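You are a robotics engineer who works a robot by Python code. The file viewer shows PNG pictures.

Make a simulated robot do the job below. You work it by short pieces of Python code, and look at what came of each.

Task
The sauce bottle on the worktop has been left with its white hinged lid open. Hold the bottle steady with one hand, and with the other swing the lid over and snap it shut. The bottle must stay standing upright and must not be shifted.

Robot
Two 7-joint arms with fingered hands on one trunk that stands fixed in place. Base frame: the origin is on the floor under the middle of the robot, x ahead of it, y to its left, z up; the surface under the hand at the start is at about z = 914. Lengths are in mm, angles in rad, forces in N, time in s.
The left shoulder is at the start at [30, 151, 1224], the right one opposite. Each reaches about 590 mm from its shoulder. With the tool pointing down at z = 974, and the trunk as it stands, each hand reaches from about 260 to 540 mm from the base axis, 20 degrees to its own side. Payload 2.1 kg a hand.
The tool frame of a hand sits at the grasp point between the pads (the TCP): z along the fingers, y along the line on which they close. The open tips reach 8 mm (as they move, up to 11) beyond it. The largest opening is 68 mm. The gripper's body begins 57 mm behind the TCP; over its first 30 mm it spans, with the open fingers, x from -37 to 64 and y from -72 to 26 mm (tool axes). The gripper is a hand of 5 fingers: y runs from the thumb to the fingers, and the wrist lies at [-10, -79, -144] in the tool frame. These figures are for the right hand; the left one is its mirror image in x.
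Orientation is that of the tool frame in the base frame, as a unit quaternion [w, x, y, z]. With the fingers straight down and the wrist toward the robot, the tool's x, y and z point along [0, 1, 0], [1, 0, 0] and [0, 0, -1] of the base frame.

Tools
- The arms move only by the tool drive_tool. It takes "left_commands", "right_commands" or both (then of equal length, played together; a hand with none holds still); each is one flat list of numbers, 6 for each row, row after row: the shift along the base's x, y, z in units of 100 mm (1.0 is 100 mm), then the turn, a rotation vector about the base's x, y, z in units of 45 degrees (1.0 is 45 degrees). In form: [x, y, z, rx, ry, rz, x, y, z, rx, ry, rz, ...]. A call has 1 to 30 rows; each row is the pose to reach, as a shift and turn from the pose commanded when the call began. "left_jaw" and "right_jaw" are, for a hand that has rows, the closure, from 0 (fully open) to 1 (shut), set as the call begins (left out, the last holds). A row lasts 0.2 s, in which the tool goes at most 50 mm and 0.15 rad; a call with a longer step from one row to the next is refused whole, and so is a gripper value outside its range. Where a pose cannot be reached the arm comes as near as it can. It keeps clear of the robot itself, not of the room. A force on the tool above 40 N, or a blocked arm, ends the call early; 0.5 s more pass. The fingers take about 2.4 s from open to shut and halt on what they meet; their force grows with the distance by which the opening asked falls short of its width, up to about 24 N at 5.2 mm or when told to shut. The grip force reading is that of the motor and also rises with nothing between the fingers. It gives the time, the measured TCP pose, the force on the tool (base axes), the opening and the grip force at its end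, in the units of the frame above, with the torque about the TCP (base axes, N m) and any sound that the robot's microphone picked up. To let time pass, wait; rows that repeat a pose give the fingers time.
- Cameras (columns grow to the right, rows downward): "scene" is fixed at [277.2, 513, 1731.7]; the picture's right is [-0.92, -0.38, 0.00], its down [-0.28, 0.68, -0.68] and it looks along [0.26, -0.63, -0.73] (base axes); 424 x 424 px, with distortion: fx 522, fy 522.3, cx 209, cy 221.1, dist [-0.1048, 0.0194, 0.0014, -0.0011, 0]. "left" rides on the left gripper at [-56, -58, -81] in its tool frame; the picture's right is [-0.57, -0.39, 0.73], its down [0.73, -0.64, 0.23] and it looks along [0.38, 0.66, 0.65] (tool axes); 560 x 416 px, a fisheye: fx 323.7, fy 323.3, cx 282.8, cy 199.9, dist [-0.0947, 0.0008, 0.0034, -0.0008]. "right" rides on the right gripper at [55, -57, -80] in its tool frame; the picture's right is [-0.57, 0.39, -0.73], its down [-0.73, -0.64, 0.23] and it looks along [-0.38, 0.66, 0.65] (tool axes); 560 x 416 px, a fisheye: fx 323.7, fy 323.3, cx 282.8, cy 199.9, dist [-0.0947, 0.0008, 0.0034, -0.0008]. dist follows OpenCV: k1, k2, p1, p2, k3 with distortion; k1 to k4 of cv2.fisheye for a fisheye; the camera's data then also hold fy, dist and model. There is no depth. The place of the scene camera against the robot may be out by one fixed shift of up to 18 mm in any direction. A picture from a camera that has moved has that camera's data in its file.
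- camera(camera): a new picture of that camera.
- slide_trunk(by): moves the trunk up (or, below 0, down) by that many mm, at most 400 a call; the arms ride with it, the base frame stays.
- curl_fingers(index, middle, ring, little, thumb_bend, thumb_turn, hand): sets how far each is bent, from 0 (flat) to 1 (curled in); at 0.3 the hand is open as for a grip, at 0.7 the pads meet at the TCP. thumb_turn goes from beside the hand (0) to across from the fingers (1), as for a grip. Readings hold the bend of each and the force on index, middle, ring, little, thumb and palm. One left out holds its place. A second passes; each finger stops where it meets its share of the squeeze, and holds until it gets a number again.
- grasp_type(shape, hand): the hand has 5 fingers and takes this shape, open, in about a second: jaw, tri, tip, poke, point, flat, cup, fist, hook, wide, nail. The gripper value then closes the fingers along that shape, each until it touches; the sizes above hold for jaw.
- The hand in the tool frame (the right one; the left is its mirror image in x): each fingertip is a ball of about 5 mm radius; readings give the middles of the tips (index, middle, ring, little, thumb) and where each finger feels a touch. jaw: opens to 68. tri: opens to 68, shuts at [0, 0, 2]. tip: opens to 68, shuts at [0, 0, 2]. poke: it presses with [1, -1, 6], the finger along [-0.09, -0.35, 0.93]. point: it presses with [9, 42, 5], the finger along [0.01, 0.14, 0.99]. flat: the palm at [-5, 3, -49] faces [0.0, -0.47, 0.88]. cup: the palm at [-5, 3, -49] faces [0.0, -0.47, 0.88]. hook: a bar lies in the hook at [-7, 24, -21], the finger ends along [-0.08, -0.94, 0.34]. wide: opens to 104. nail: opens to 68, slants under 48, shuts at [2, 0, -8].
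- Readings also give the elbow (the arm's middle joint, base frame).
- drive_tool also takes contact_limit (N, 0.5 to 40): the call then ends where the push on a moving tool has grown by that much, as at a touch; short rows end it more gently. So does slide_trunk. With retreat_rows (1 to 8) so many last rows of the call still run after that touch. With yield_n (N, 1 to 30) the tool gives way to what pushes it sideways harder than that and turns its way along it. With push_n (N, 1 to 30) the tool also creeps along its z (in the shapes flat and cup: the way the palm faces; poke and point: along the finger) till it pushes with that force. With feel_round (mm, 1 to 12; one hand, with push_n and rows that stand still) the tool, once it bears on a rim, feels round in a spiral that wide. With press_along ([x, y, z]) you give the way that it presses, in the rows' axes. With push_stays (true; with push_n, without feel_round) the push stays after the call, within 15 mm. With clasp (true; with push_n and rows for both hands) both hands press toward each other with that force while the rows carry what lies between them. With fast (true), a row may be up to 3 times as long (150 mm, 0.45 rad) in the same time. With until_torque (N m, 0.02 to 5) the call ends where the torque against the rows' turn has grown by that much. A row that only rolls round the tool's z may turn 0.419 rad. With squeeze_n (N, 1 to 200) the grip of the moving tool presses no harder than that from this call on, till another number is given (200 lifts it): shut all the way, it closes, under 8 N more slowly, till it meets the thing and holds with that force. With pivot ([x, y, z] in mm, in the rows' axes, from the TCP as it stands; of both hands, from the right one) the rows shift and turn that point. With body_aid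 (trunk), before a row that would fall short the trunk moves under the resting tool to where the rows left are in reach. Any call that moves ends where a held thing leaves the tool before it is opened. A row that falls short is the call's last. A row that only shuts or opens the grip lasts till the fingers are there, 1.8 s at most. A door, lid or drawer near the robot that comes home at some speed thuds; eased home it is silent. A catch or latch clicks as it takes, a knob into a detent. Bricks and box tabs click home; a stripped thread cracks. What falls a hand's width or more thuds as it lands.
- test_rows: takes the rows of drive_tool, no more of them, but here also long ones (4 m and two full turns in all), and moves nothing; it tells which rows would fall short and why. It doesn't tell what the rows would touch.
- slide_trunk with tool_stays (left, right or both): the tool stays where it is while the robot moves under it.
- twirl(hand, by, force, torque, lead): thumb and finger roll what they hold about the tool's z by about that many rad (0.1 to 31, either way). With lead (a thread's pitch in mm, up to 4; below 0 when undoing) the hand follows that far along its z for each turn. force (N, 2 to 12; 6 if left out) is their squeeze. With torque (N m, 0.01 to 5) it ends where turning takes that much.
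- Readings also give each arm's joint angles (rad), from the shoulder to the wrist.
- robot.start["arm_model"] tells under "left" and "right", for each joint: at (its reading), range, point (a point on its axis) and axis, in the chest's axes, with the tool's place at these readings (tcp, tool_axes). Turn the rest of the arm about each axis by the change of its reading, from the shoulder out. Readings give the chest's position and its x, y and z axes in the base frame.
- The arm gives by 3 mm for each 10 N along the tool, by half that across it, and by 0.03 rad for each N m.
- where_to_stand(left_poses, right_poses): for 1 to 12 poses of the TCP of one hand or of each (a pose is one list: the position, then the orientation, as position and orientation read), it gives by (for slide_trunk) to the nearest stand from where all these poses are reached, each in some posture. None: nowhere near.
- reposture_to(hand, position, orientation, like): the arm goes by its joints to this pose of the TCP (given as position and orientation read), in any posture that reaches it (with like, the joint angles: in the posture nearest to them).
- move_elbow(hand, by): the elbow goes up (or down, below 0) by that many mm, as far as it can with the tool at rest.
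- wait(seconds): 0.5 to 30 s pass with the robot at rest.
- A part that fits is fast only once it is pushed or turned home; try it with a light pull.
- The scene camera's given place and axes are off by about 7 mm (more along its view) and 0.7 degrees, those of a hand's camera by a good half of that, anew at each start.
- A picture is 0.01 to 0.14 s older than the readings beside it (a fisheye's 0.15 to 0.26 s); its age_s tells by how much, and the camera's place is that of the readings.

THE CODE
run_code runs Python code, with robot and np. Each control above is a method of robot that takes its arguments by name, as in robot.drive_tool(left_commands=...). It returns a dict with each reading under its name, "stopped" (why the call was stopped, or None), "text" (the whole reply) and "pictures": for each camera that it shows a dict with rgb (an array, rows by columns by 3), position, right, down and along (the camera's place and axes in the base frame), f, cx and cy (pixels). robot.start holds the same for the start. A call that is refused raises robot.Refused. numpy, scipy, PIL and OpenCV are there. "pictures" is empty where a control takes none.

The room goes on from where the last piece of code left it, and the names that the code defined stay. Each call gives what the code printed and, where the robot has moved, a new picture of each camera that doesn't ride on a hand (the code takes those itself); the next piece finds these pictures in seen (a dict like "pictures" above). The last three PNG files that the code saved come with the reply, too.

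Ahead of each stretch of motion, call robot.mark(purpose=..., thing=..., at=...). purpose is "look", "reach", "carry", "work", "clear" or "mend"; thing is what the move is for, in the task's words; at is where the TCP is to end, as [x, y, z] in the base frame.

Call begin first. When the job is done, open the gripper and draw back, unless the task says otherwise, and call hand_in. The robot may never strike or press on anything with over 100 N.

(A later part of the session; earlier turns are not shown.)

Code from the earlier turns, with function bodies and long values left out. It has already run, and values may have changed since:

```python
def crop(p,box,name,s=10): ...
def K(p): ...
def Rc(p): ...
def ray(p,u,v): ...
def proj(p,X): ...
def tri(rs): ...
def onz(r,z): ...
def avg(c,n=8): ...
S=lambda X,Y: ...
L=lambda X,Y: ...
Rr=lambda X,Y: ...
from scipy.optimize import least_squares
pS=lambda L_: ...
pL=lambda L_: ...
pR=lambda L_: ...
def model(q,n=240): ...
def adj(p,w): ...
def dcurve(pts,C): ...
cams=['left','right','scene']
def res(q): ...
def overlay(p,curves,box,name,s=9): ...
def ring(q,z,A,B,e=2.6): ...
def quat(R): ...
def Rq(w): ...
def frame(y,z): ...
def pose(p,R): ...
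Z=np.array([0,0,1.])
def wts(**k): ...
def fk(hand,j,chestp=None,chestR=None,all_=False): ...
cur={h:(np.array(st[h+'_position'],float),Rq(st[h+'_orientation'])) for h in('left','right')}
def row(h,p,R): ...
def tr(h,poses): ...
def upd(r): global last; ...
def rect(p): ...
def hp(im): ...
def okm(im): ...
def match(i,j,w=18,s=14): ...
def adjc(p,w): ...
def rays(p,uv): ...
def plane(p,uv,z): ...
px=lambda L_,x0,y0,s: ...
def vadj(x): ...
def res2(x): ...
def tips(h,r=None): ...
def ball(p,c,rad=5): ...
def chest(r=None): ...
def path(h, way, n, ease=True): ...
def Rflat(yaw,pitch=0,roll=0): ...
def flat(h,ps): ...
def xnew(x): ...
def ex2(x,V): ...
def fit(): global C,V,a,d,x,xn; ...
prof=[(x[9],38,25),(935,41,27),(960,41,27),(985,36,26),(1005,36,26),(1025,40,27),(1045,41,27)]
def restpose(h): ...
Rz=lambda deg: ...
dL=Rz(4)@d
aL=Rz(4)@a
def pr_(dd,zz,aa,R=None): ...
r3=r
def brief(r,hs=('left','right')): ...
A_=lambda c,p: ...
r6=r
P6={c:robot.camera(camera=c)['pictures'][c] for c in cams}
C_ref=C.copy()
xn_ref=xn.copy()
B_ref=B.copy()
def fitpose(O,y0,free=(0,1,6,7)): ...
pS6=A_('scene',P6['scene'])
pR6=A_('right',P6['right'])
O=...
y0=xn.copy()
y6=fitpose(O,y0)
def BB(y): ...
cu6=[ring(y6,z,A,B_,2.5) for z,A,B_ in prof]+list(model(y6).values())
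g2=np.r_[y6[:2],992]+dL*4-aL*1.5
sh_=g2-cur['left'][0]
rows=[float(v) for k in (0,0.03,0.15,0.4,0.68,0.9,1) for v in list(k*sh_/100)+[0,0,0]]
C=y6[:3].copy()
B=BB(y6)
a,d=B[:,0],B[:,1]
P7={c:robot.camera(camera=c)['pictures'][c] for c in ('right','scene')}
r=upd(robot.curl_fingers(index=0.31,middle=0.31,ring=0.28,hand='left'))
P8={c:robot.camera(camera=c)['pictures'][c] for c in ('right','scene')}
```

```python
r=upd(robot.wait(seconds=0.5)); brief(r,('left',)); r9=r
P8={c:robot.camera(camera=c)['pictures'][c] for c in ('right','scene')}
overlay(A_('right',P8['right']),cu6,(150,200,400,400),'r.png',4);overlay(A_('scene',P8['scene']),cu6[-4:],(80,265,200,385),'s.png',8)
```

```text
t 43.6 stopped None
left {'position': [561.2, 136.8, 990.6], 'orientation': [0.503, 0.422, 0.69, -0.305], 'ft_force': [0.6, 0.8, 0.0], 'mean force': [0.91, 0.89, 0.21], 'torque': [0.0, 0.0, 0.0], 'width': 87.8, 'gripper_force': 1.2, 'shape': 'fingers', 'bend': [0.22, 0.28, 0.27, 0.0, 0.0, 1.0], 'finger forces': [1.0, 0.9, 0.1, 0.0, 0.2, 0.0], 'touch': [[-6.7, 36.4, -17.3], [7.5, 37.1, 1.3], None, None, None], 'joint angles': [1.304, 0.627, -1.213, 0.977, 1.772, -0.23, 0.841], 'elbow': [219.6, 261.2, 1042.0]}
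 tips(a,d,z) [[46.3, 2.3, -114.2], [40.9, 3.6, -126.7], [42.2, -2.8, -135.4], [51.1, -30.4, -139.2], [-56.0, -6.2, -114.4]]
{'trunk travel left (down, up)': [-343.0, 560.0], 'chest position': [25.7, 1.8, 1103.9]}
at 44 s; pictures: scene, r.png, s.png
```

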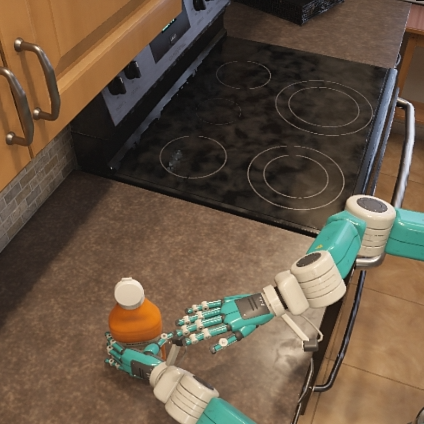

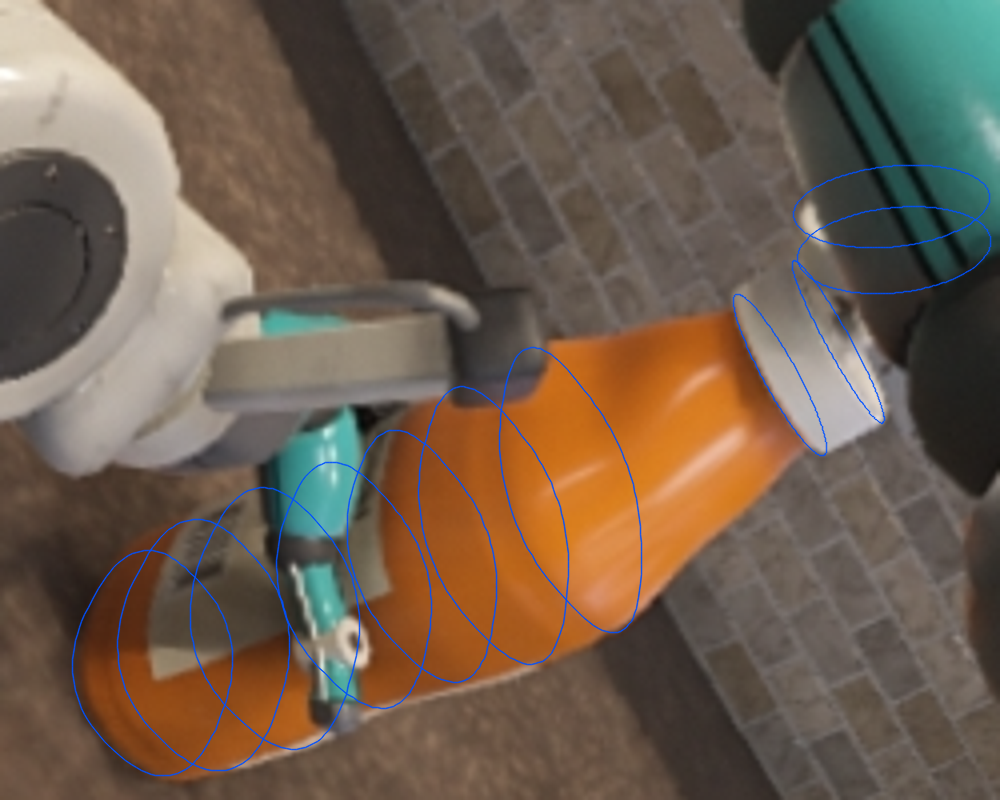

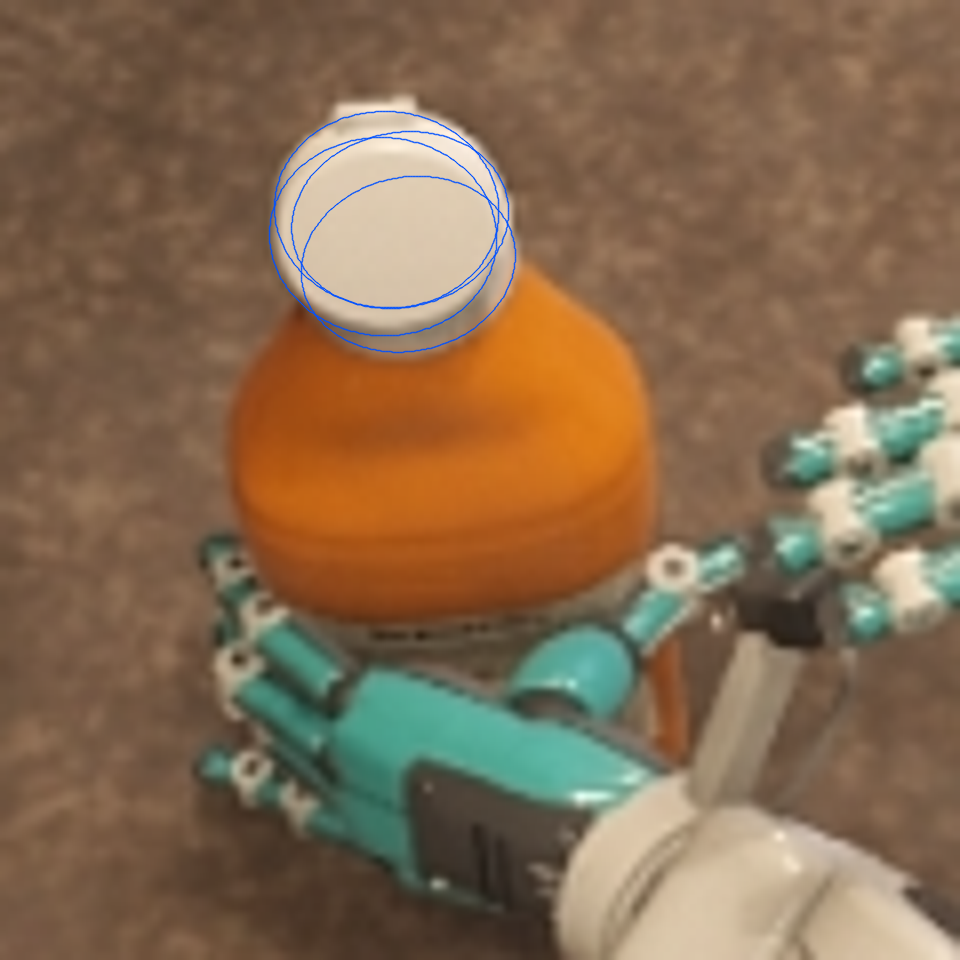

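```python
robot.mark(purpose='work',thing='sauce bottle',at=[float(v) for v in cur['left'][0]])
r=upd(robot.drive_tool(left_commands=[0]*6,left_jaw=1,squeeze_n=12)); brief(r,('left',)); r10=r
P8={c:robot.camera(camera=c)['pictures'][c] for c in ('right','scene')}
overlay(A_('right',P8['right']),cu6,(150,200,400,400),'r.png',4);overlay(A_('scene',P8['scene']),cu6[-4:],(80,265,200,385),'s.png',8)
```

```text
t 44.8 stopped None
left {'position': [561.1, 136.9, 991.0], 'orientation': [0.504, 0.422, 0.69, -0.304], 'ft_force': [1.3, 0.9, 0.0], 'mean force': [0.87, 1.29, 0.2], 'torque': [0.03, -0.15, 0.03], 'width': 71.5, 'gripper_force': 11.8, 'shape': 'wide', 'bend': [0.29, 0.34, 0.33, 0.39, 0.08, 0.97], 'finger forces': [10.9, 5.4, 1.5, 0.6, 15.7, 0.0], 'touch': [[-4.9, 32.5, -13.5], [6.3, 33.3, 3.4], [17.6, 33.5, 0.9], [27.3, 30.1, -8.8], [-1.0, -41.7, -6.5]], 'joint angles': [1.302, 0.627, -1.211, 0.979, 1.772, -0.227, 0.84], 'elbow': [219.6, 261.2, 1042.0]}
 tips(a,d,z) [[40.5, 5.7, -115.1], [36.1, 3.7, -125.4], [37.1, -2.7, -135.9], [33.6, -15.1, -143.2], [-45.3, 1.8, -118.5]]
{"left joints allow a turn about the tool's z of": [0.0, 0.0], 'trunk travel left (down, up)': [-343.0, 560.0], 'chest position': [25.9, 2.1, 1104.2]}
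at 45 s; pictures: scene, r.png, s.png
```

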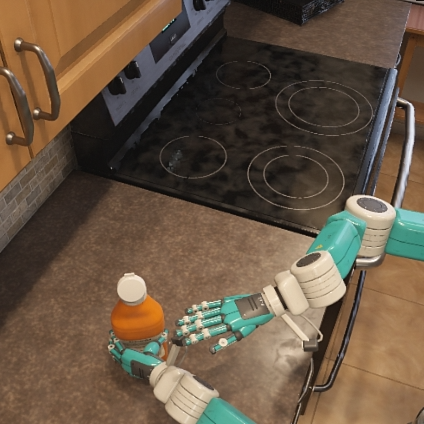

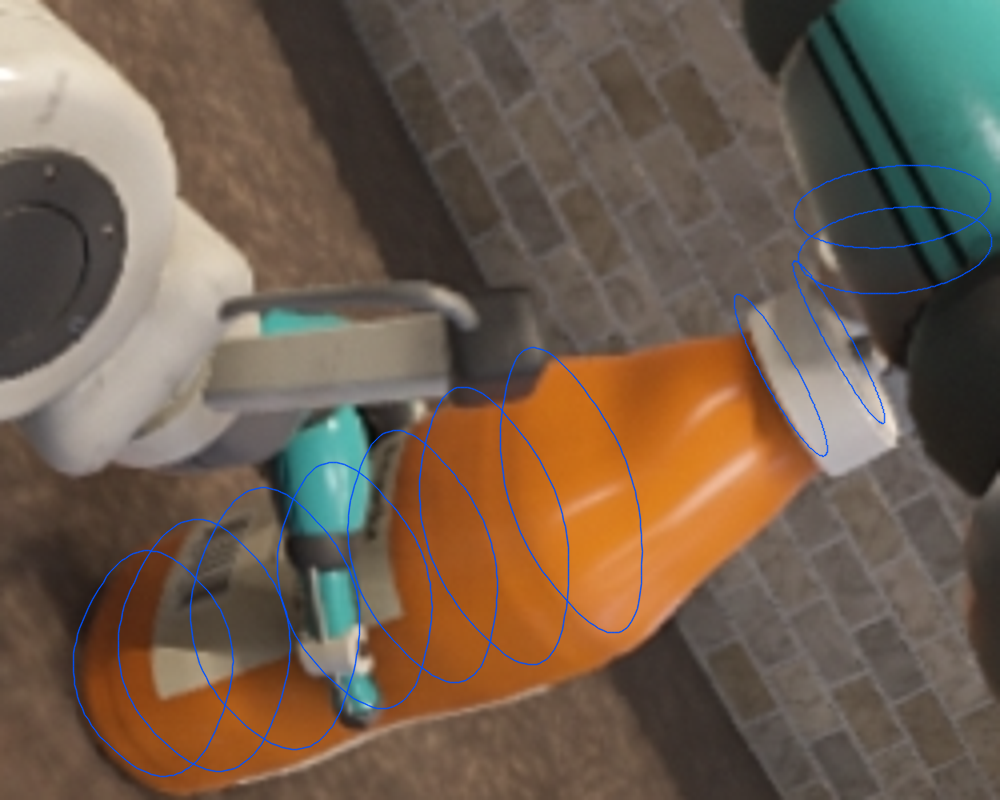

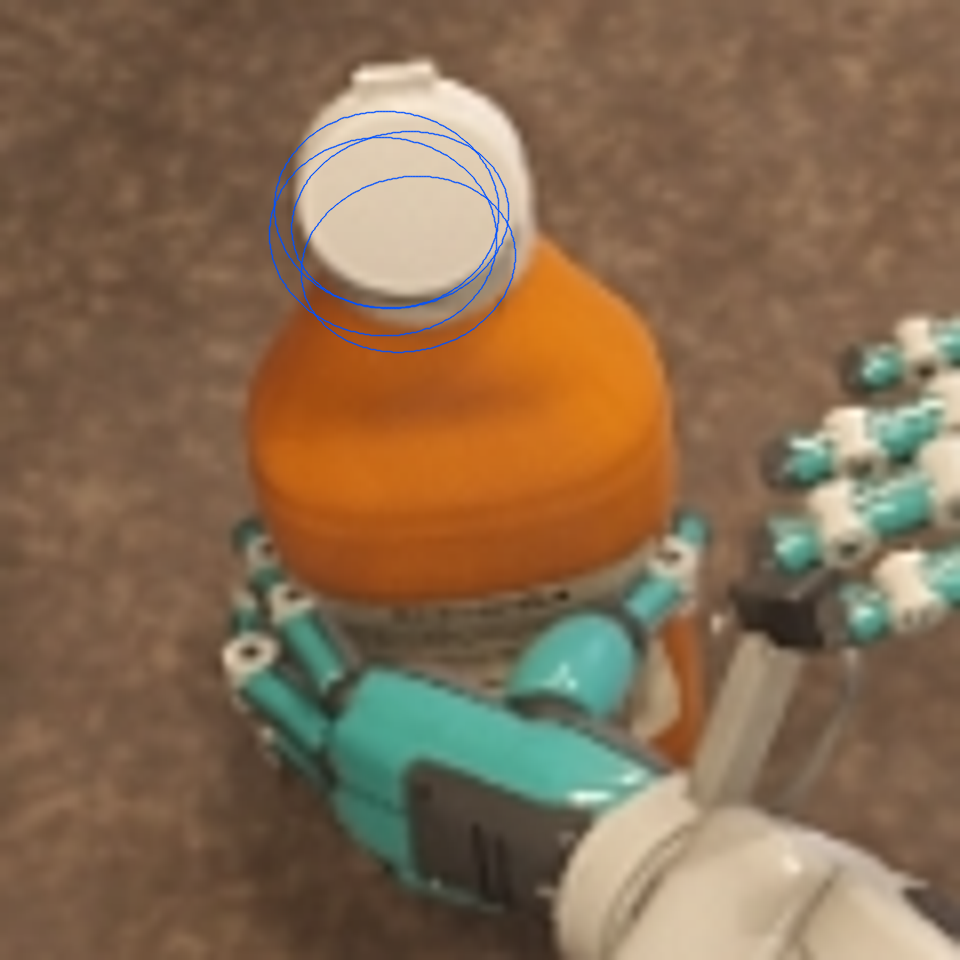

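```python
P10={c:robot.camera(camera=c)['pictures'][c] for c in cams}
crop(P10['right'],(315,240,395,330),'r.png',11)
crop(P10['scene'],(100,265,160,325),'s.png',15)
y10=y6.copy(); y10[:2]+=(-3.7*a+5.5*d)[:2]; y10[6]+=0.02
cu10=[ring(y10,z,A,B_,2.5) for z,A,B_ in prof]+list(model(y10).values())
overlay(A_('right',P10['right']),cu10,(150,200,400,410),'r2.png',4)
```

```text
at 45 s; pictures: r.png, s.png, r2.png
```

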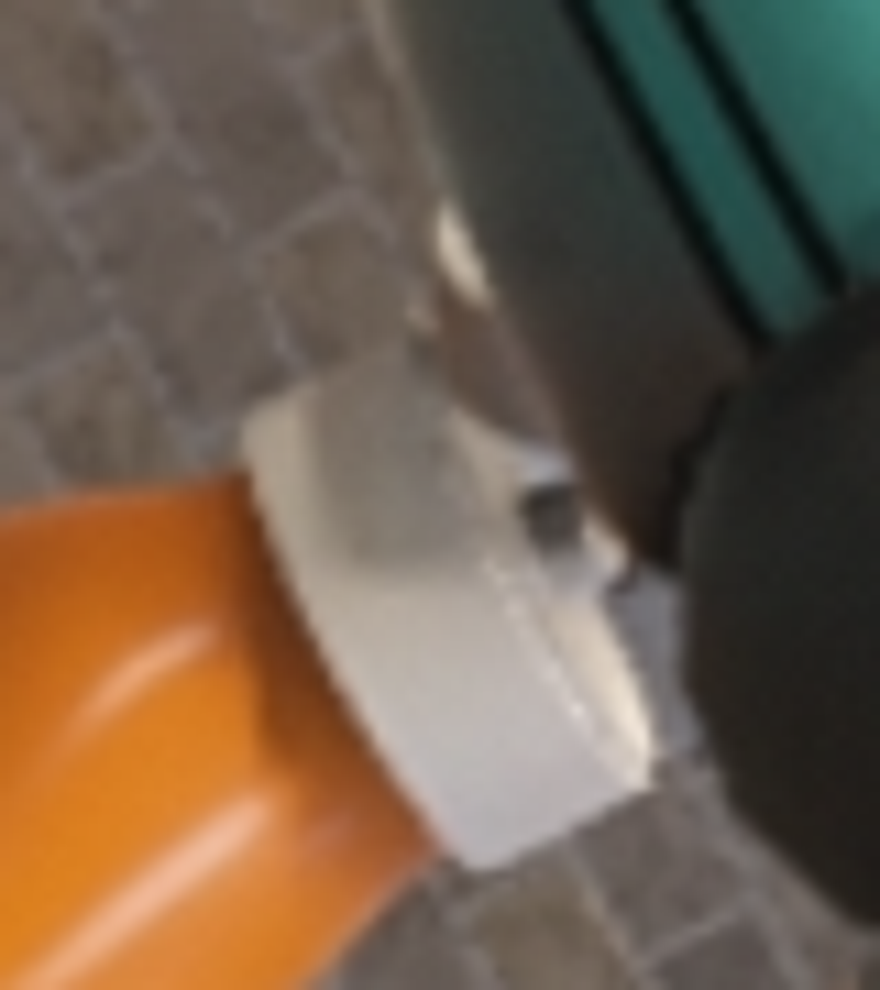

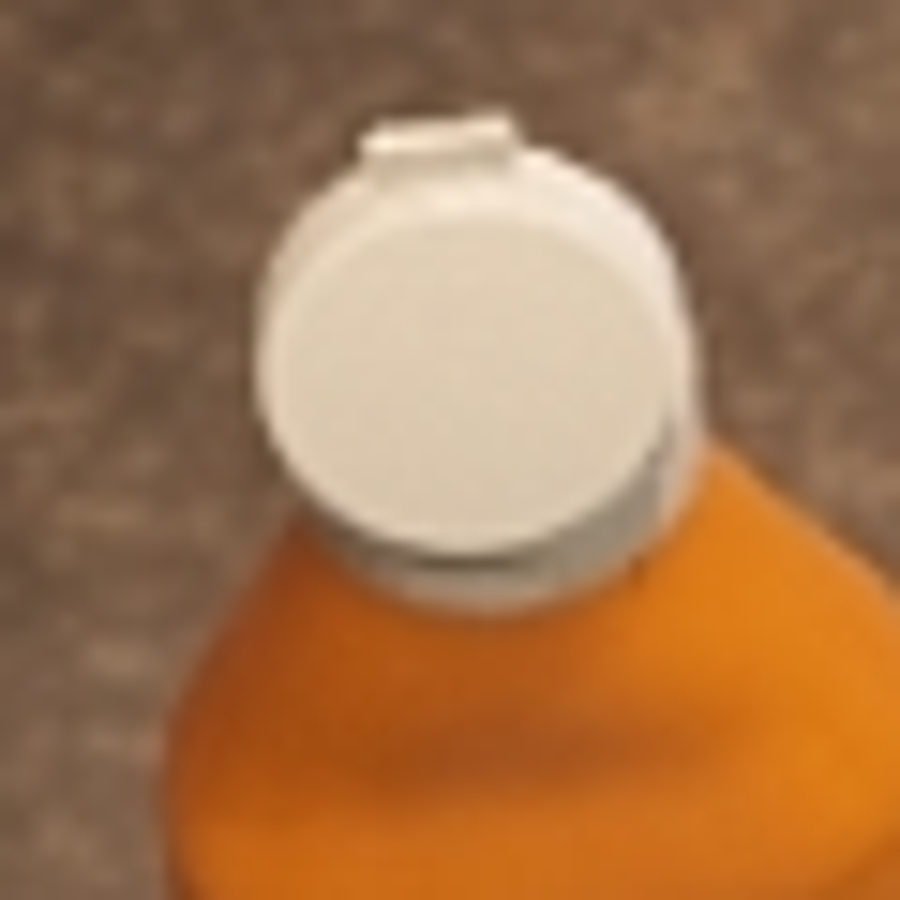

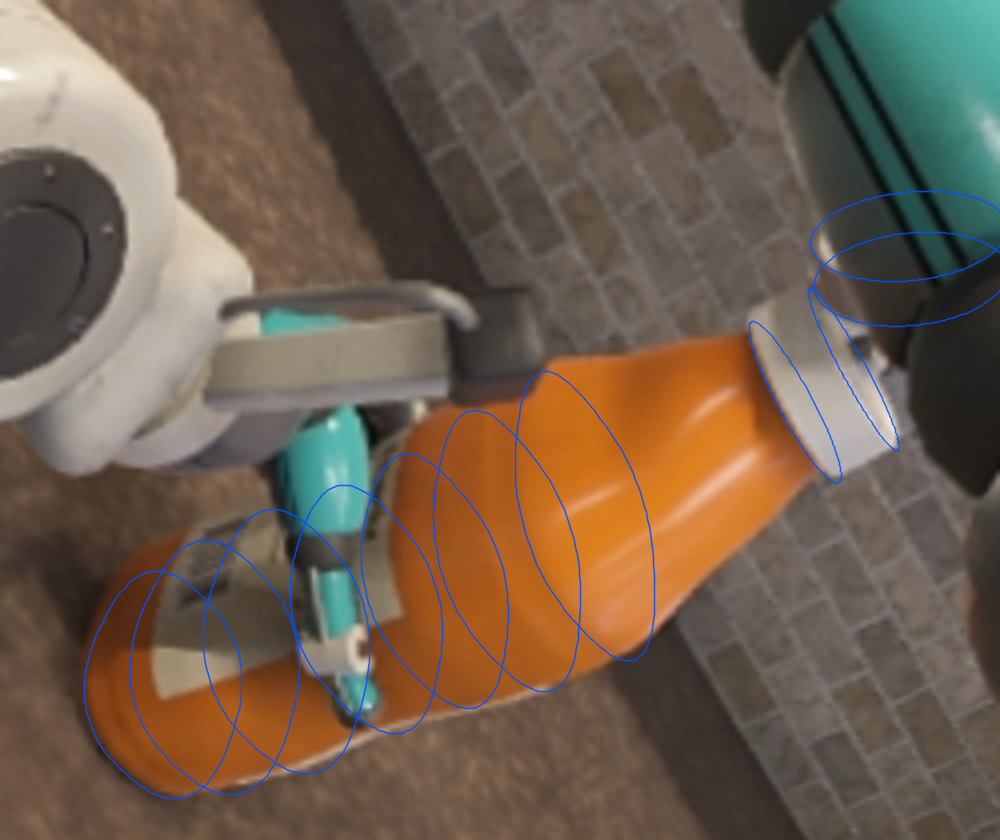

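```python
pS_=A_('scene',P10['scene']); pR_=A_('right',P10['right'])
O=[(pS_,'lt',px([(257,365),(287,278),(362,222),(462,203),(560,226),(640,286),(672,376),(637,476),(557,537),(462,556),(362,530),(287,455)],100,265,15)),
(pS_,'lb',px([(285,228),(335,182),(570,158),(645,215)],100,265,15)),
(pS_,'cb',px([(708,425),(682,515),(610,585),(500,617),(400,598)],100,265,15)),
(pR_,'cb',px([(240,425),(255,510),(315,645),(400,785),(483,872)],315,240,11)),
(pR_,'ct',px([(480,560),(550,690),(635,792),(658,755),(630,660)],315,240,11))]
y10=fitpose(O,y10)
back=C_ref-y10[:3]; print(back)
yb=y10.copy(); yb[:3]=C_ref; C=C_ref.copy(); B=BB(yb); a,d=B[:,0],B[:,1]
cur['right']=restpose('right'); TR=np.array(last['right_fingertips']); tipF=TR[1]
n=8
pl=path('left',[(cur['left'][0]+back,cur['left'][1])],n)
for yaw in (32,36):
  for p0,p1 in((-6,0),(-6,2)):
    Rs=[Rflat(np.radians(yaw),np.radians(p)) for p in (p0,p0,p0,(p0*3+p1)/4,(p0+p1)/2,p1,p1)]
    pr=path('right',[pr_(-64,34,0,Rs[0])],n)
    sw=[pr_(*v,R) for v,R in zip(((-50,34,3),(-30,33,5),(-15,30,5),(0,22,5),(10,14,5),(10,4,5)),Rs[1:])]
    print(yaw,p0,p1,robot.test_rows(left_commands=flat('left',pl+[pl[-1]]*6),right_commands=flat('right',pr+sw))['text'].split('\n')[0][:150])
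  print((TR-tipF)@Rs[0].T@B)
```

```text
fit [ 558.65  133.93 1109.35] [-60.5   60.63] rms 0.78 shift(a,d,z) [-11.4   10.43   0.  ]
[ 6.28 14.12  0.  ]
32 -6 0 every row is in reach
32 -6 2 every row is in reach
[[ -8.57 -14.74  -1.5 ]
 [  0.     0.     0.  ]
 [ -5.4   15.85   0.95]
 [-21.21  30.15  -3.16]
 [-38.5  -31.75  -3.74]]
36 -6 0 right hand would fall short: row 13 (row 13: the arm is stretched; short by 4.0 mm and 0.017 rad; another posture of the arm reaches the last pose; wi
36 -6 2 right hand would fall short: row 13, 14 (row 13: the arm is stretched; short by 10.0 mm and 0.07 rad; no clear posture reaches the last pose from here
[[ -9.58 -14.11  -1.5 ]
 [  0.     0.     0.  ]
 [ -4.28  16.19   0.95]
 [-19.05  31.56  -3.16]
 [-40.62 -28.99  -3.74]]
at 45 s; pictures: scene
```

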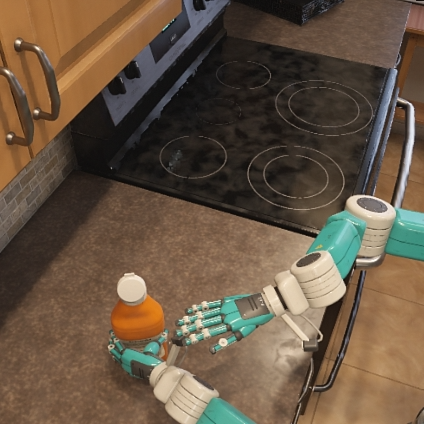

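```python
RP=lambda p,roll=0:Rflat(np.radians(32),np.radians(p),np.radians(roll))
pr=path('right',[pr_(-64,34,0,RP(-6))],n)
robot.mark(purpose='mend',thing='sauce bottle',at=[float(v) for v in pl[-1][0]])
r=upd(robot.drive_tool(left_commands=flat('left',pl),right_commands=flat('right',pr))); brief(r); r11=r
P11={c:robot.camera(camera=c)['pictures'][c] for c in cams}
cub=[ring(yb,z,A,B_,2.5) for z,A,B_ in prof]+list(model(yb).values())
overlay(A_('right',P11['right']),cub,(0,0,560,416),'r.png',2);overlay(A_('scene',P11['scene']),cub[-4:]+[ball(P11['scene'],t) for t in tips('right')],(80,265,200,385),'s.png',8)
overlay(A_('left',P11['left']),cub,(0,0,560,416),'l.png',2)
```

```text
t 47.0 stopped None
left {'position': [566.8, 147.6, 991.9], 'orientation': [0.504, 0.421, 0.689, -0.306], 'ft_force': [-0.3, -1.0, 0.2], 'torque': [-0.02, -0.01, 0.03], 'width': 69.1, 'gripper_force': 11.8, 'shape': 'wide', 'bend': [0.28, 0.35, 0.34, 0.41, 0.09, 0.97], 'finger forces': [12.0, 4.6, 1.1, 1.8, 19.3, 0.0], 'touch': [[-5.2, 31.4, -11.0], [7.3, 31.7, 3.1], [17.4, 32.9, 1.5], [28.0, 27.6, -8.0], [0.2, -42.5, -6.0]], 'joint angles': [1.267, 0.579, -1.063, 0.864, 1.878, -0.325, 0.609], 'elbow': [226.1, 251.7, 1040.2]}
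 tips(a,d,z) [[41.6, 5.4, -114.4], [35.2, 3.1, -124.5], [37.1, -2.2, -134.8], [31.2, -14.7, -141.7], [-45.8, -2.4, -116.5]]
right {'position': [491.7, 182.5, 1092.3], 'orientation': [0.143, 0.463, 0.836, 0.257], 'ft_force': [0.3, -0.6, -0.8], 'torque': [0.0, 0.02, -0.01], 'width': 63.3, 'gripper_force': 0.0, 'shape': 'flat', 'bend': [0.0, 0.0, 0.0, 0.0, 0.7, 0.0], 'finger forces': [0.1, 0.1, 0.1, 0.0, 0.0, 0.1], 'joint angles': [1.805, -0.326, -1.424, 0.651, 0.864, -0.653, 0.745], 'elbow': [235.7, -57.2, 1137.1]}
 tips(a,d,z) [[-4.3, -76.6, 31.8], [4.2, -61.8, 33.3], [-1.2, -46.0, 34.3], [-16.9, -31.7, 30.2], [-34.3, -93.6, 29.5]]
{"left joints allow a turn about the tool's z of": [0.0, 0.0], "right joints allow a turn about the tool's z of": [0.175, -0.175], 'trunk travel left (down, up)': [-343.0, 560.0], 'chest position': [26.0, 1.9, 1104.3]}
at 47 s; pictures: scene, r.png, s.png, l.png
```

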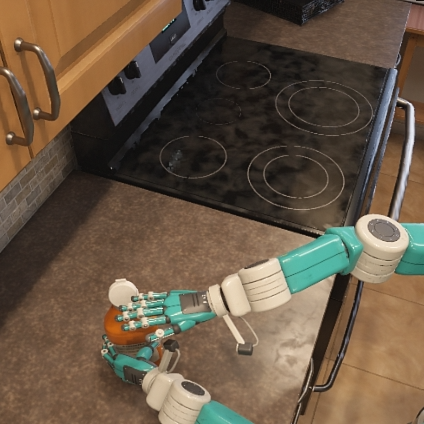

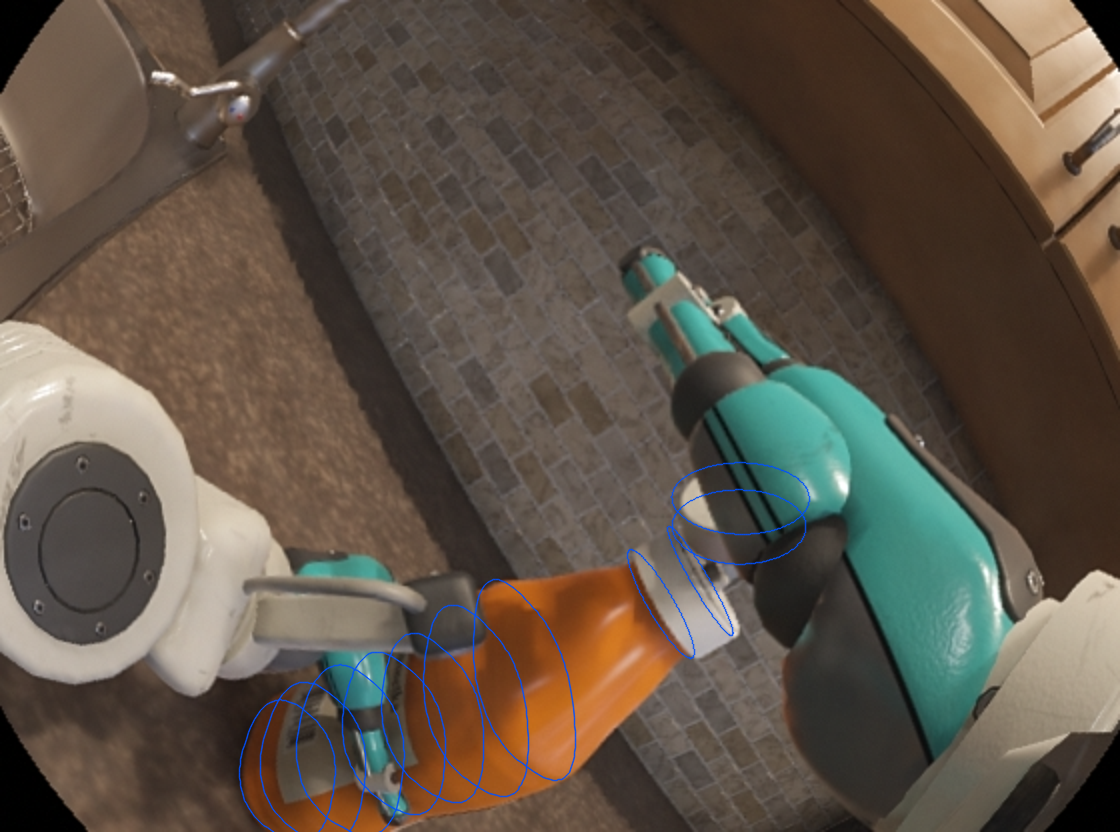

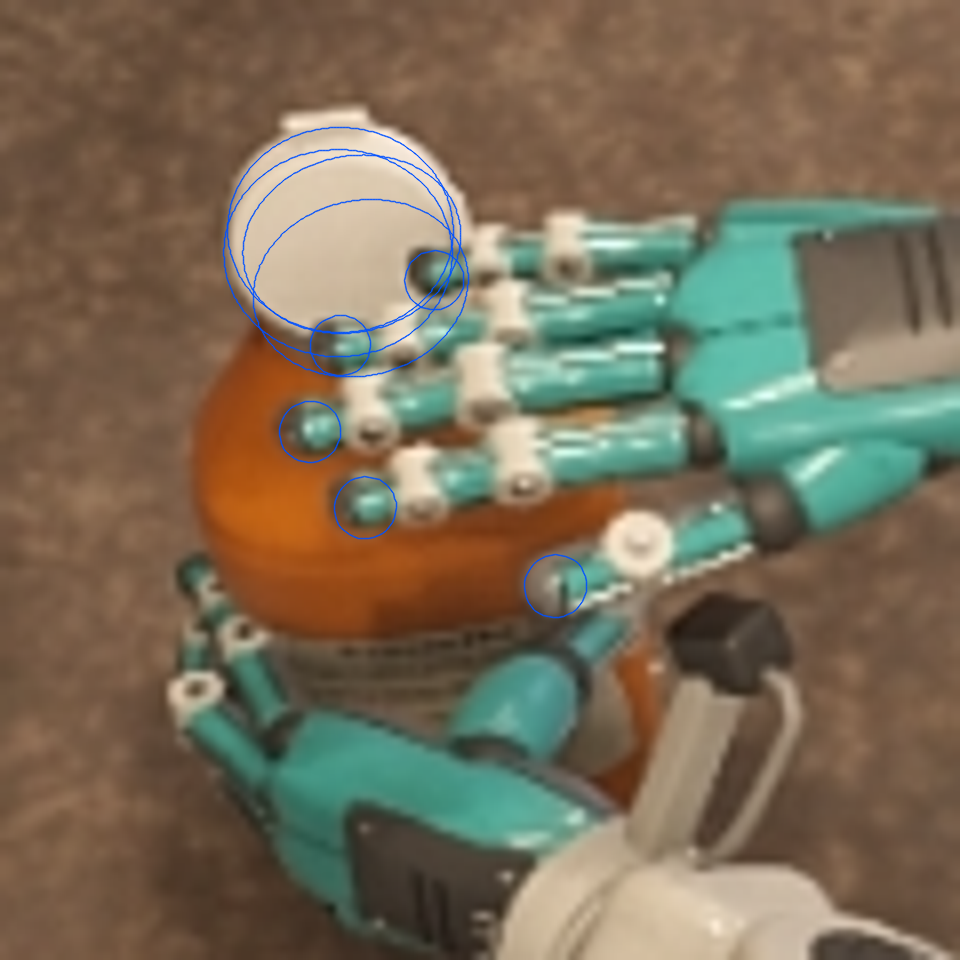

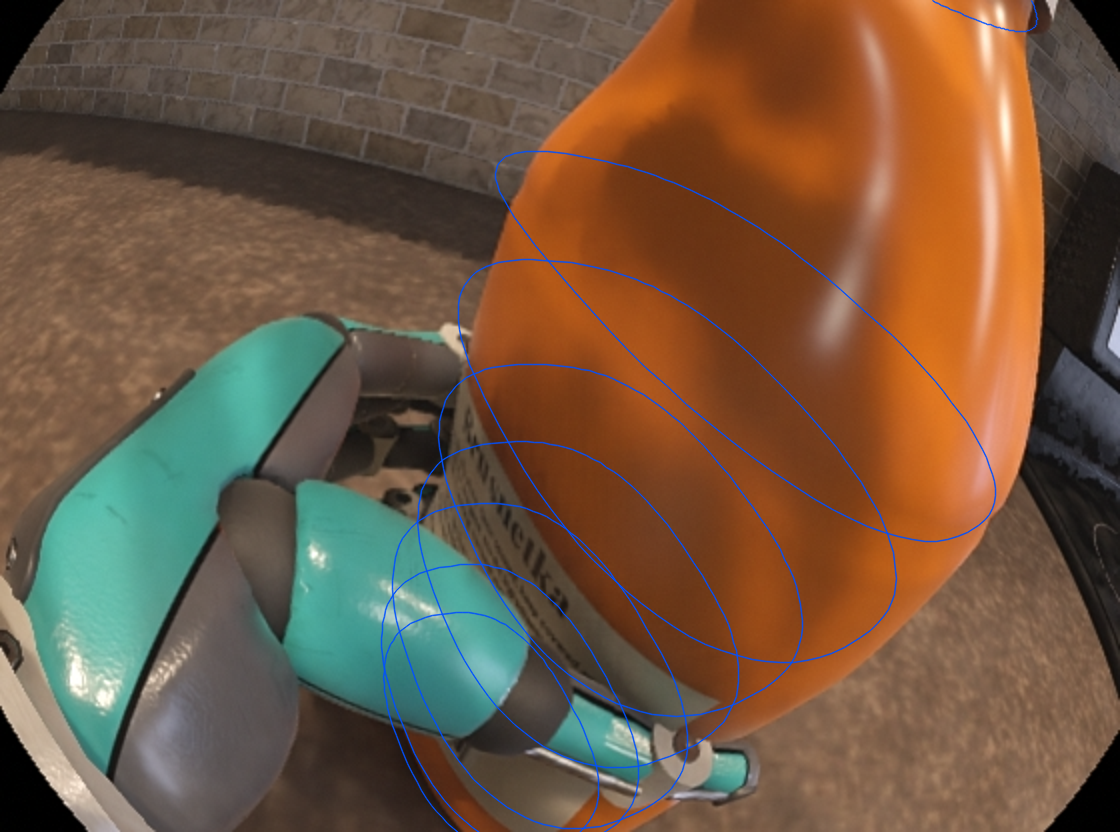

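```python
rp=restpose('right'); print(rp[0]-cur['right'][0]); cur['right']=((rp[0]+cur['right'][0])/2,cur['right'][1])
way=[pr_(-35,33,4,RP(-5,1)),pr_(-12,31,5,RP(-3,3)),pr_(4,26,5,RP(-1,5)),pr_(11,20.5,5,RP(0,6))]
ps=path('right',way,11)
t_=robot.test_rows(right_commands=flat('right',ps+[pr_(11,8,5,RP(0,6))]))['text']; print(t_)
if t_.startswith('every'):
    robot.mark(purpose='work',thing='white hinged lid',at=[float(v) for v in ps[-1][0]])
    r=upd(robot.drive_tool(right_commands=flat('right',ps))); brief(r); r12=r
    P12={c:robot.camera(camera=c)['pictures'][c] for c in cams}
    yc=yb.copy(); yc[7]=0; cuc=list(model(yc).values())
    overlay(A_('right',P12['right']),cuc,(220,110,420,290),'r.png',5);overlay(A_('scene',P12['scene']),cuc,(80,265,200,385),'s.png',8)
```

```text
[-1.54  2.73  1.7 ]
every row is in reach
right fingertips at the last pose, as now bent (base frame): [[559.0, 148.0, 1118.0], [573.0, 139.0, 1117.0], [576.0, 123.0, 1117.0], [569.0, 102.0, 1114.0], [523.0, 148.0, 1121.0]]
t 49.9 stopped None
left {'position': [567.2, 147.9, 992.2], 'orientation': [0.504, 0.422, 0.689, -0.305], 'ft_force': [0.0, 0.4, -1.7], 'torque': [-0.06, -0.08, -0.03], 'width': 70.6, 'gripper_force': 12.2, 'shape': 'wide', 'bend': [0.27, 0.35, 0.34, 0.42, 0.07, 0.97], 'finger forces': [11.7, 4.6, 0.6, 1.8, 18.4, 0.1], 'touch': [[-5.6, 31.6, -10.3], [6.7, 32.4, 3.2], [17.6, 31.6, 2.4], [28.4, 27.5, -6.1], [0.1, -43.0, -6.0]], 'joint angles': [1.269, 0.585, -1.065, 0.869, 1.876, -0.323, 0.616], 'elbow': [222.0, 253.2, 1040.1]}
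 tips(a,d,z) [[42.1, 5.4, -114.0], [35.7, 3.0, -124.1], [37.9, -1.0, -134.5], [32.6, -15.2, -141.1], [-45.3, -2.5, -116.3]]
right {'position': [524.2, 120.0, 1087.2], 'orientation': [0.073, 0.48, 0.842, 0.237], 'ft_force': [-0.6, -0.3, 0.4], 'torque': [0.0, -0.02, 0.02], 'width': 63.3, 'gripper_force': 0.1, 'shape': 'flat', 'bend': [0.0, 0.0, 0.0, 0.0, 0.7, 0.0], 'finger forces': [0.0, 0.1, 0.0, 0.0, 0.0, 0.1], 'joint angles': [1.798, -0.202, -1.346, 0.517, 1.295, -0.651, 0.295], 'elbow': [243.6, -83.3, 1136.3]}
 tips(a,d,z) [[-1.7, -1.8, 22.5], [7.0, 12.9, 21.6], [2.3, 27.5, 21.7], [-14.3, 42.9, 17.8], [-31.7, -18.5, 25.3]]
{"right joints allow a turn about the tool's z of": [0.524, 0.0], 'trunk travel left (down, up)': [-343.0, 560.0], 'chest position': [25.5, 1.9, 1103.9]}
at 50 s; pictures: scene, r.png, s.png
```

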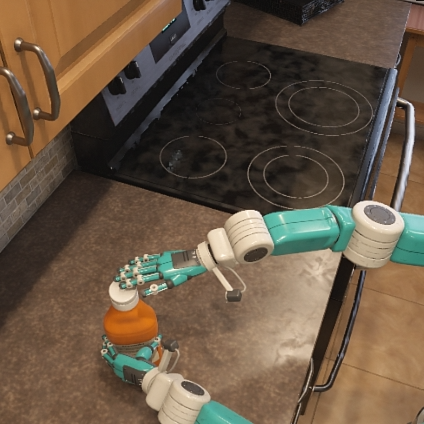

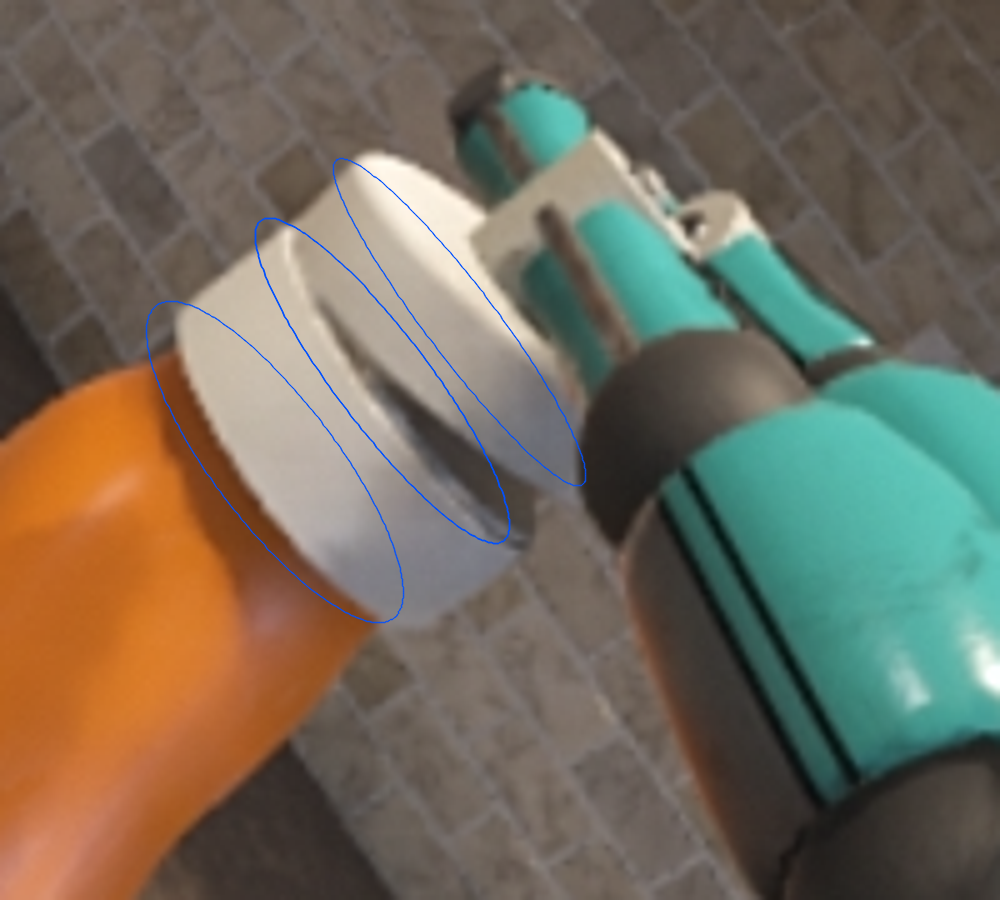

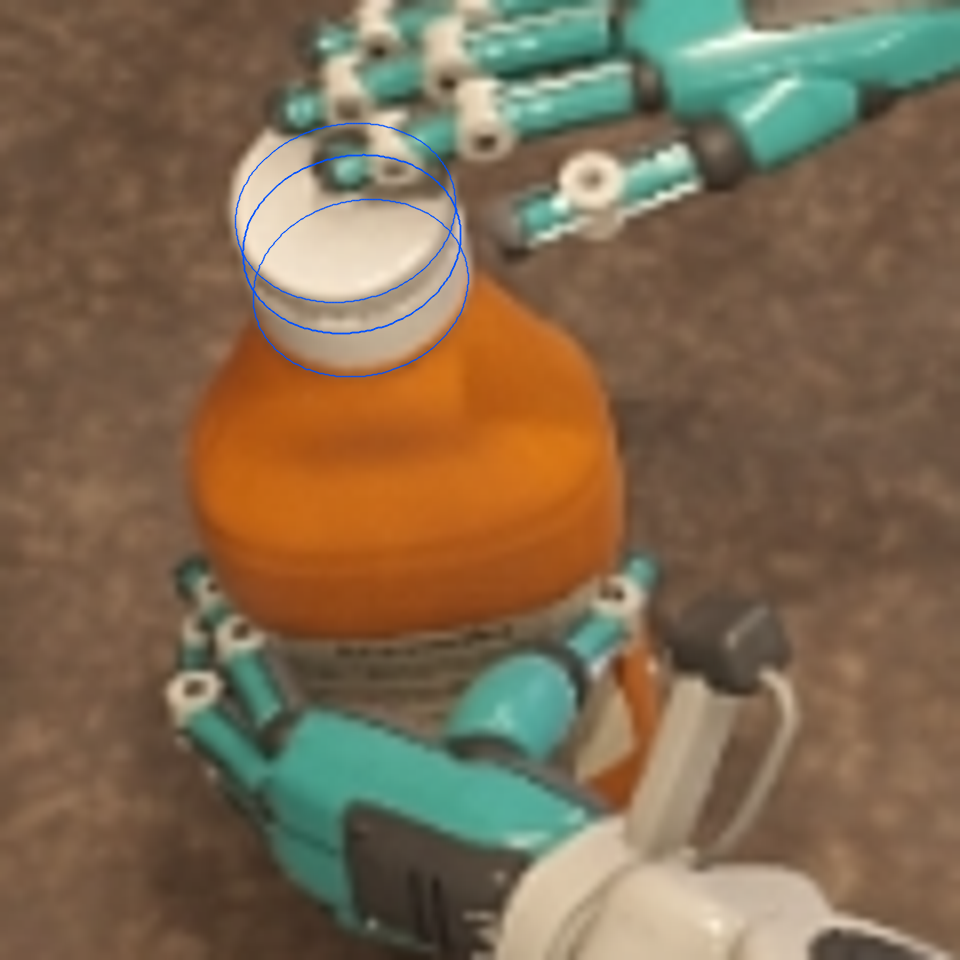

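```python
robot.mark(purpose='work',thing='white hinged lid',at=[float(v) for v in cur['right'][0]-Z*12])
zs=[2,4,5.5,7,8.5,10,11.2,12.4,13.6,14.8,16]
rows=[float(v) for z_ in zs for v in list((-Z*z_-a*min(z_,4)*0.25)/100)+[0,0,0]]
r=upd(robot.drive_tool(right_commands=rows,contact_limit=18)); brief(r); r13=r
P13={c:robot.camera(camera=c)['pictures'][c] for c in ('right','scene')}
crop(P13['right'],(220,110,420,290),'r.png',5);overlay(A_('scene',P13['scene']),cuc,(80,265,200,385),'s.png',8)
```

```text
t 52.7 stopped None
left {'position': [566.7, 147.8, 992.3], 'orientation': [0.505, 0.421, 0.689, -0.305], 'ft_force': [1.8, 1.7, -3.0], 'torque': [0.02, -0.11, 0.02], 'width': 71.0, 'gripper_force': 11.8, 'shape': 'wide', 'bend': [0.27, 0.34, 0.33, 0.41, 0.07, 0.97], 'finger forces': [11.2, 4.9, 1.0, 2.0, 16.8, 0.0], 'touch': [[-4.3, 31.6, -11.0], [8.0, 32.3, 3.2], [17.7, 31.3, 2.6], [29.3, 27.6, -8.2], [0.2, -43.1, -5.6]], 'joint angles': [1.269, 0.579, -1.061, 0.86, 1.88, -0.326, 0.607], 'elbow': [224.4, 249.4, 1036.4]}
 tips(a,d,z) [[42.6, 4.5, -114.3], [36.4, 3.8, -125.8], [37.5, -1.7, -133.9], [32.1, -15.3, -141.0], [-43.6, -2.4, -116.2]]
right {'position': [521.4, 120.5, 1073.2], 'orientation': [0.077, 0.477, 0.841, 0.242], 'ft_force': [-0.2, -1.8, 7.6], 'torque': [0.17, -0.37, 0.01], 'width': 0.1, 'gripper_force': 0.1, 'shape': 'flat', 'bend': [0.0, 0.0, 0.0, 0.0, 0.7, 0.0], 'finger forces': [2.9, 3.9, 0.3, 0.1, 0.0, 0.0], 'touch': [[8.5, 63.6, -17.0], [-7.3, 71.7, -14.1], None, None, None], 'joint angles': [1.756, -0.141, -1.391, 0.649, 1.206, -0.616, 0.424], 'elbow': [251.8, -97.6, 1125.2]}
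 tips(a,d,z) [[-3.5, -3.2, 12.4], [4.6, 11.2, 13.3], [-0.4, 26.9, 8.0], [-17.0, 40.9, 4.3], [-34.6, -20.5, 11.4]]
{"right joints allow a turn about the tool's z of": [0.524, 0.0], 'trunk travel left (down, up)': [-343.0, 560.0], 'chest position': [25.4, 1.8, 1105.4], 'heard': 'click'}
at 53 s; pictures: scene, r.png, s.png
```

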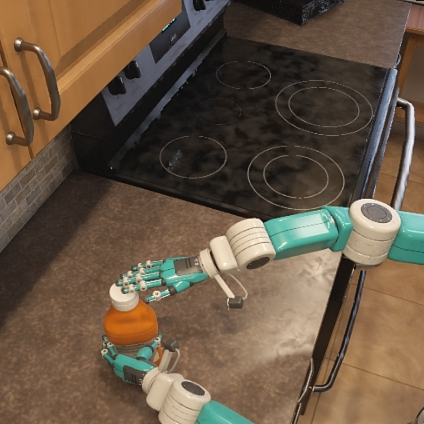

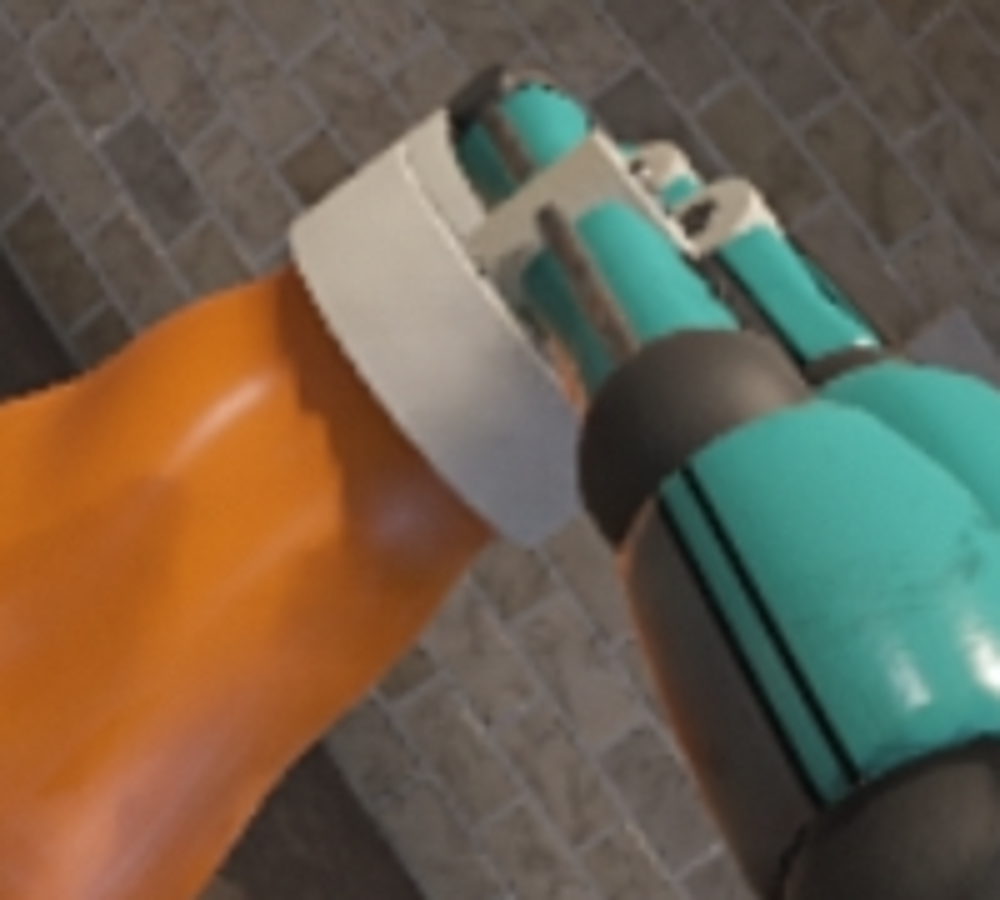

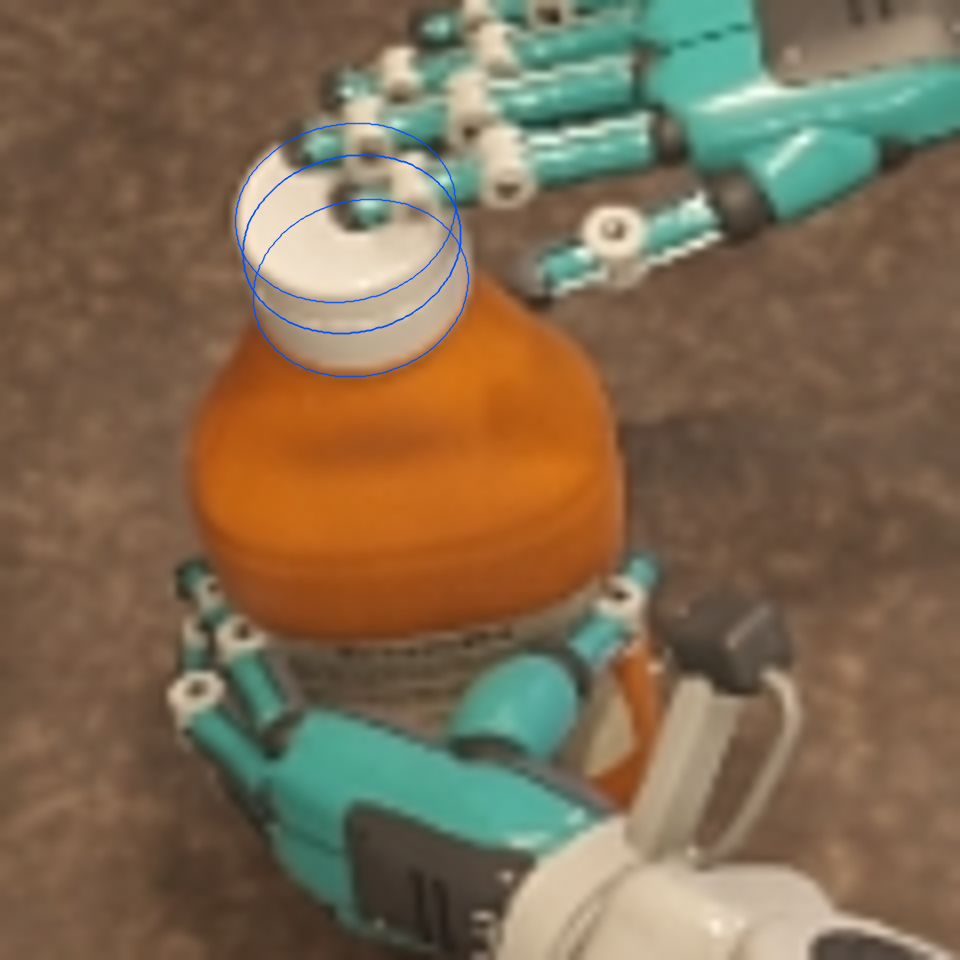

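```python
p0,R0=cur['right']
ps=path('right',[(p0+Z*20-a*4,R0),(p0+Z*38-a*50,R0)],6)
robot.mark(purpose='clear',thing='white hinged lid',at=[float(v) for v in ps[-1][0]])
r=upd(robot.drive_tool(right_commands=flat('right',ps))); brief(r); r14=r
P14={c:robot.camera(camera=c)['pictures'][c] for c in ('right','scene')}
uv=proj(A_('right',P14['right']),C)[0].astype(int); print(uv)
crop(P14['right'],(uv[0]-60,uv[1]-55,uv[0]+60,uv[1]+55),'r.png',8);overlay(A_('scene',P14['scene']),cuc,(80,265,200,385),'s.png',8)
```

```text
t 55.0 stopped None
left {'position': [567.1, 147.8, 992.2], 'orientation': [0.504, 0.422, 0.689, -0.305], 'ft_force': [0.0, -0.3, -2.8], 'torque': [0.03, -0.06, -0.02], 'width': 71.0, 'gripper_force': 12.3, 'shape': 'wide', 'bend': [0.28, 0.35, 0.33, 0.41, 0.07, 0.97], 'finger forces': [10.9, 4.8, 0.9, 1.9, 17.8, 0.0], 'touch': [[-5.5, 31.7, -11.0], [8.2, 32.2, 3.2], [18.0, 31.6, 1.6], [27.3, 28.1, -6.8], [-0.8, -43.8, -5.9]], 'joint angles': [1.269, 0.585, -1.063, 0.869, 1.878, -0.325, 0.613], 'elbow': [226.6, 253.2, 1042.6]}
 tips(a,d,z) [[41.8, 4.4, -113.0], [36.0, 5.1, -125.2], [37.9, -1.5, -134.0], [32.5, -15.1, -141.1], [-43.2, -2.2, -116.3]]
right {'position': [474.2, 93.8, 1107.6], 'orientation': [0.074, 0.479, 0.842, 0.237], 'ft_force': [0.2, -0.2, 0.0], 'torque': [0.03, -0.03, 0.03], 'width': 63.5, 'gripper_force': 0.1, 'shape': 'flat', 'bend': [0.02, 0.0, 0.0, 0.0, 0.7, 0.0], 'finger forces': [0.0, 0.0, 0.0, 0.0, 0.0, 0.1], 'joint angles': [1.897, 0.173, -1.491, 1.267, 1.08, -0.789, 0.86], 'elbow': [250.2, -164.4, 1156.6]}
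 tips(a,d,z) [[-58.1, -3.3, 40.7], [-50.1, 11.0, 41.2], [-54.2, 27.3, 40.9], [-70.8, 40.9, 38.3], [-88.2, -20.5, 45.6]]
{"right joints allow a turn about the tool's z of": [1.222, -0.873], 'trunk travel left (down, up)': [-343.0, 560.0], 'chest position': [26.5, 0.8, 1104.9]}
[274 174]
at 55 s; pictures: scene, r.png, s.png
```

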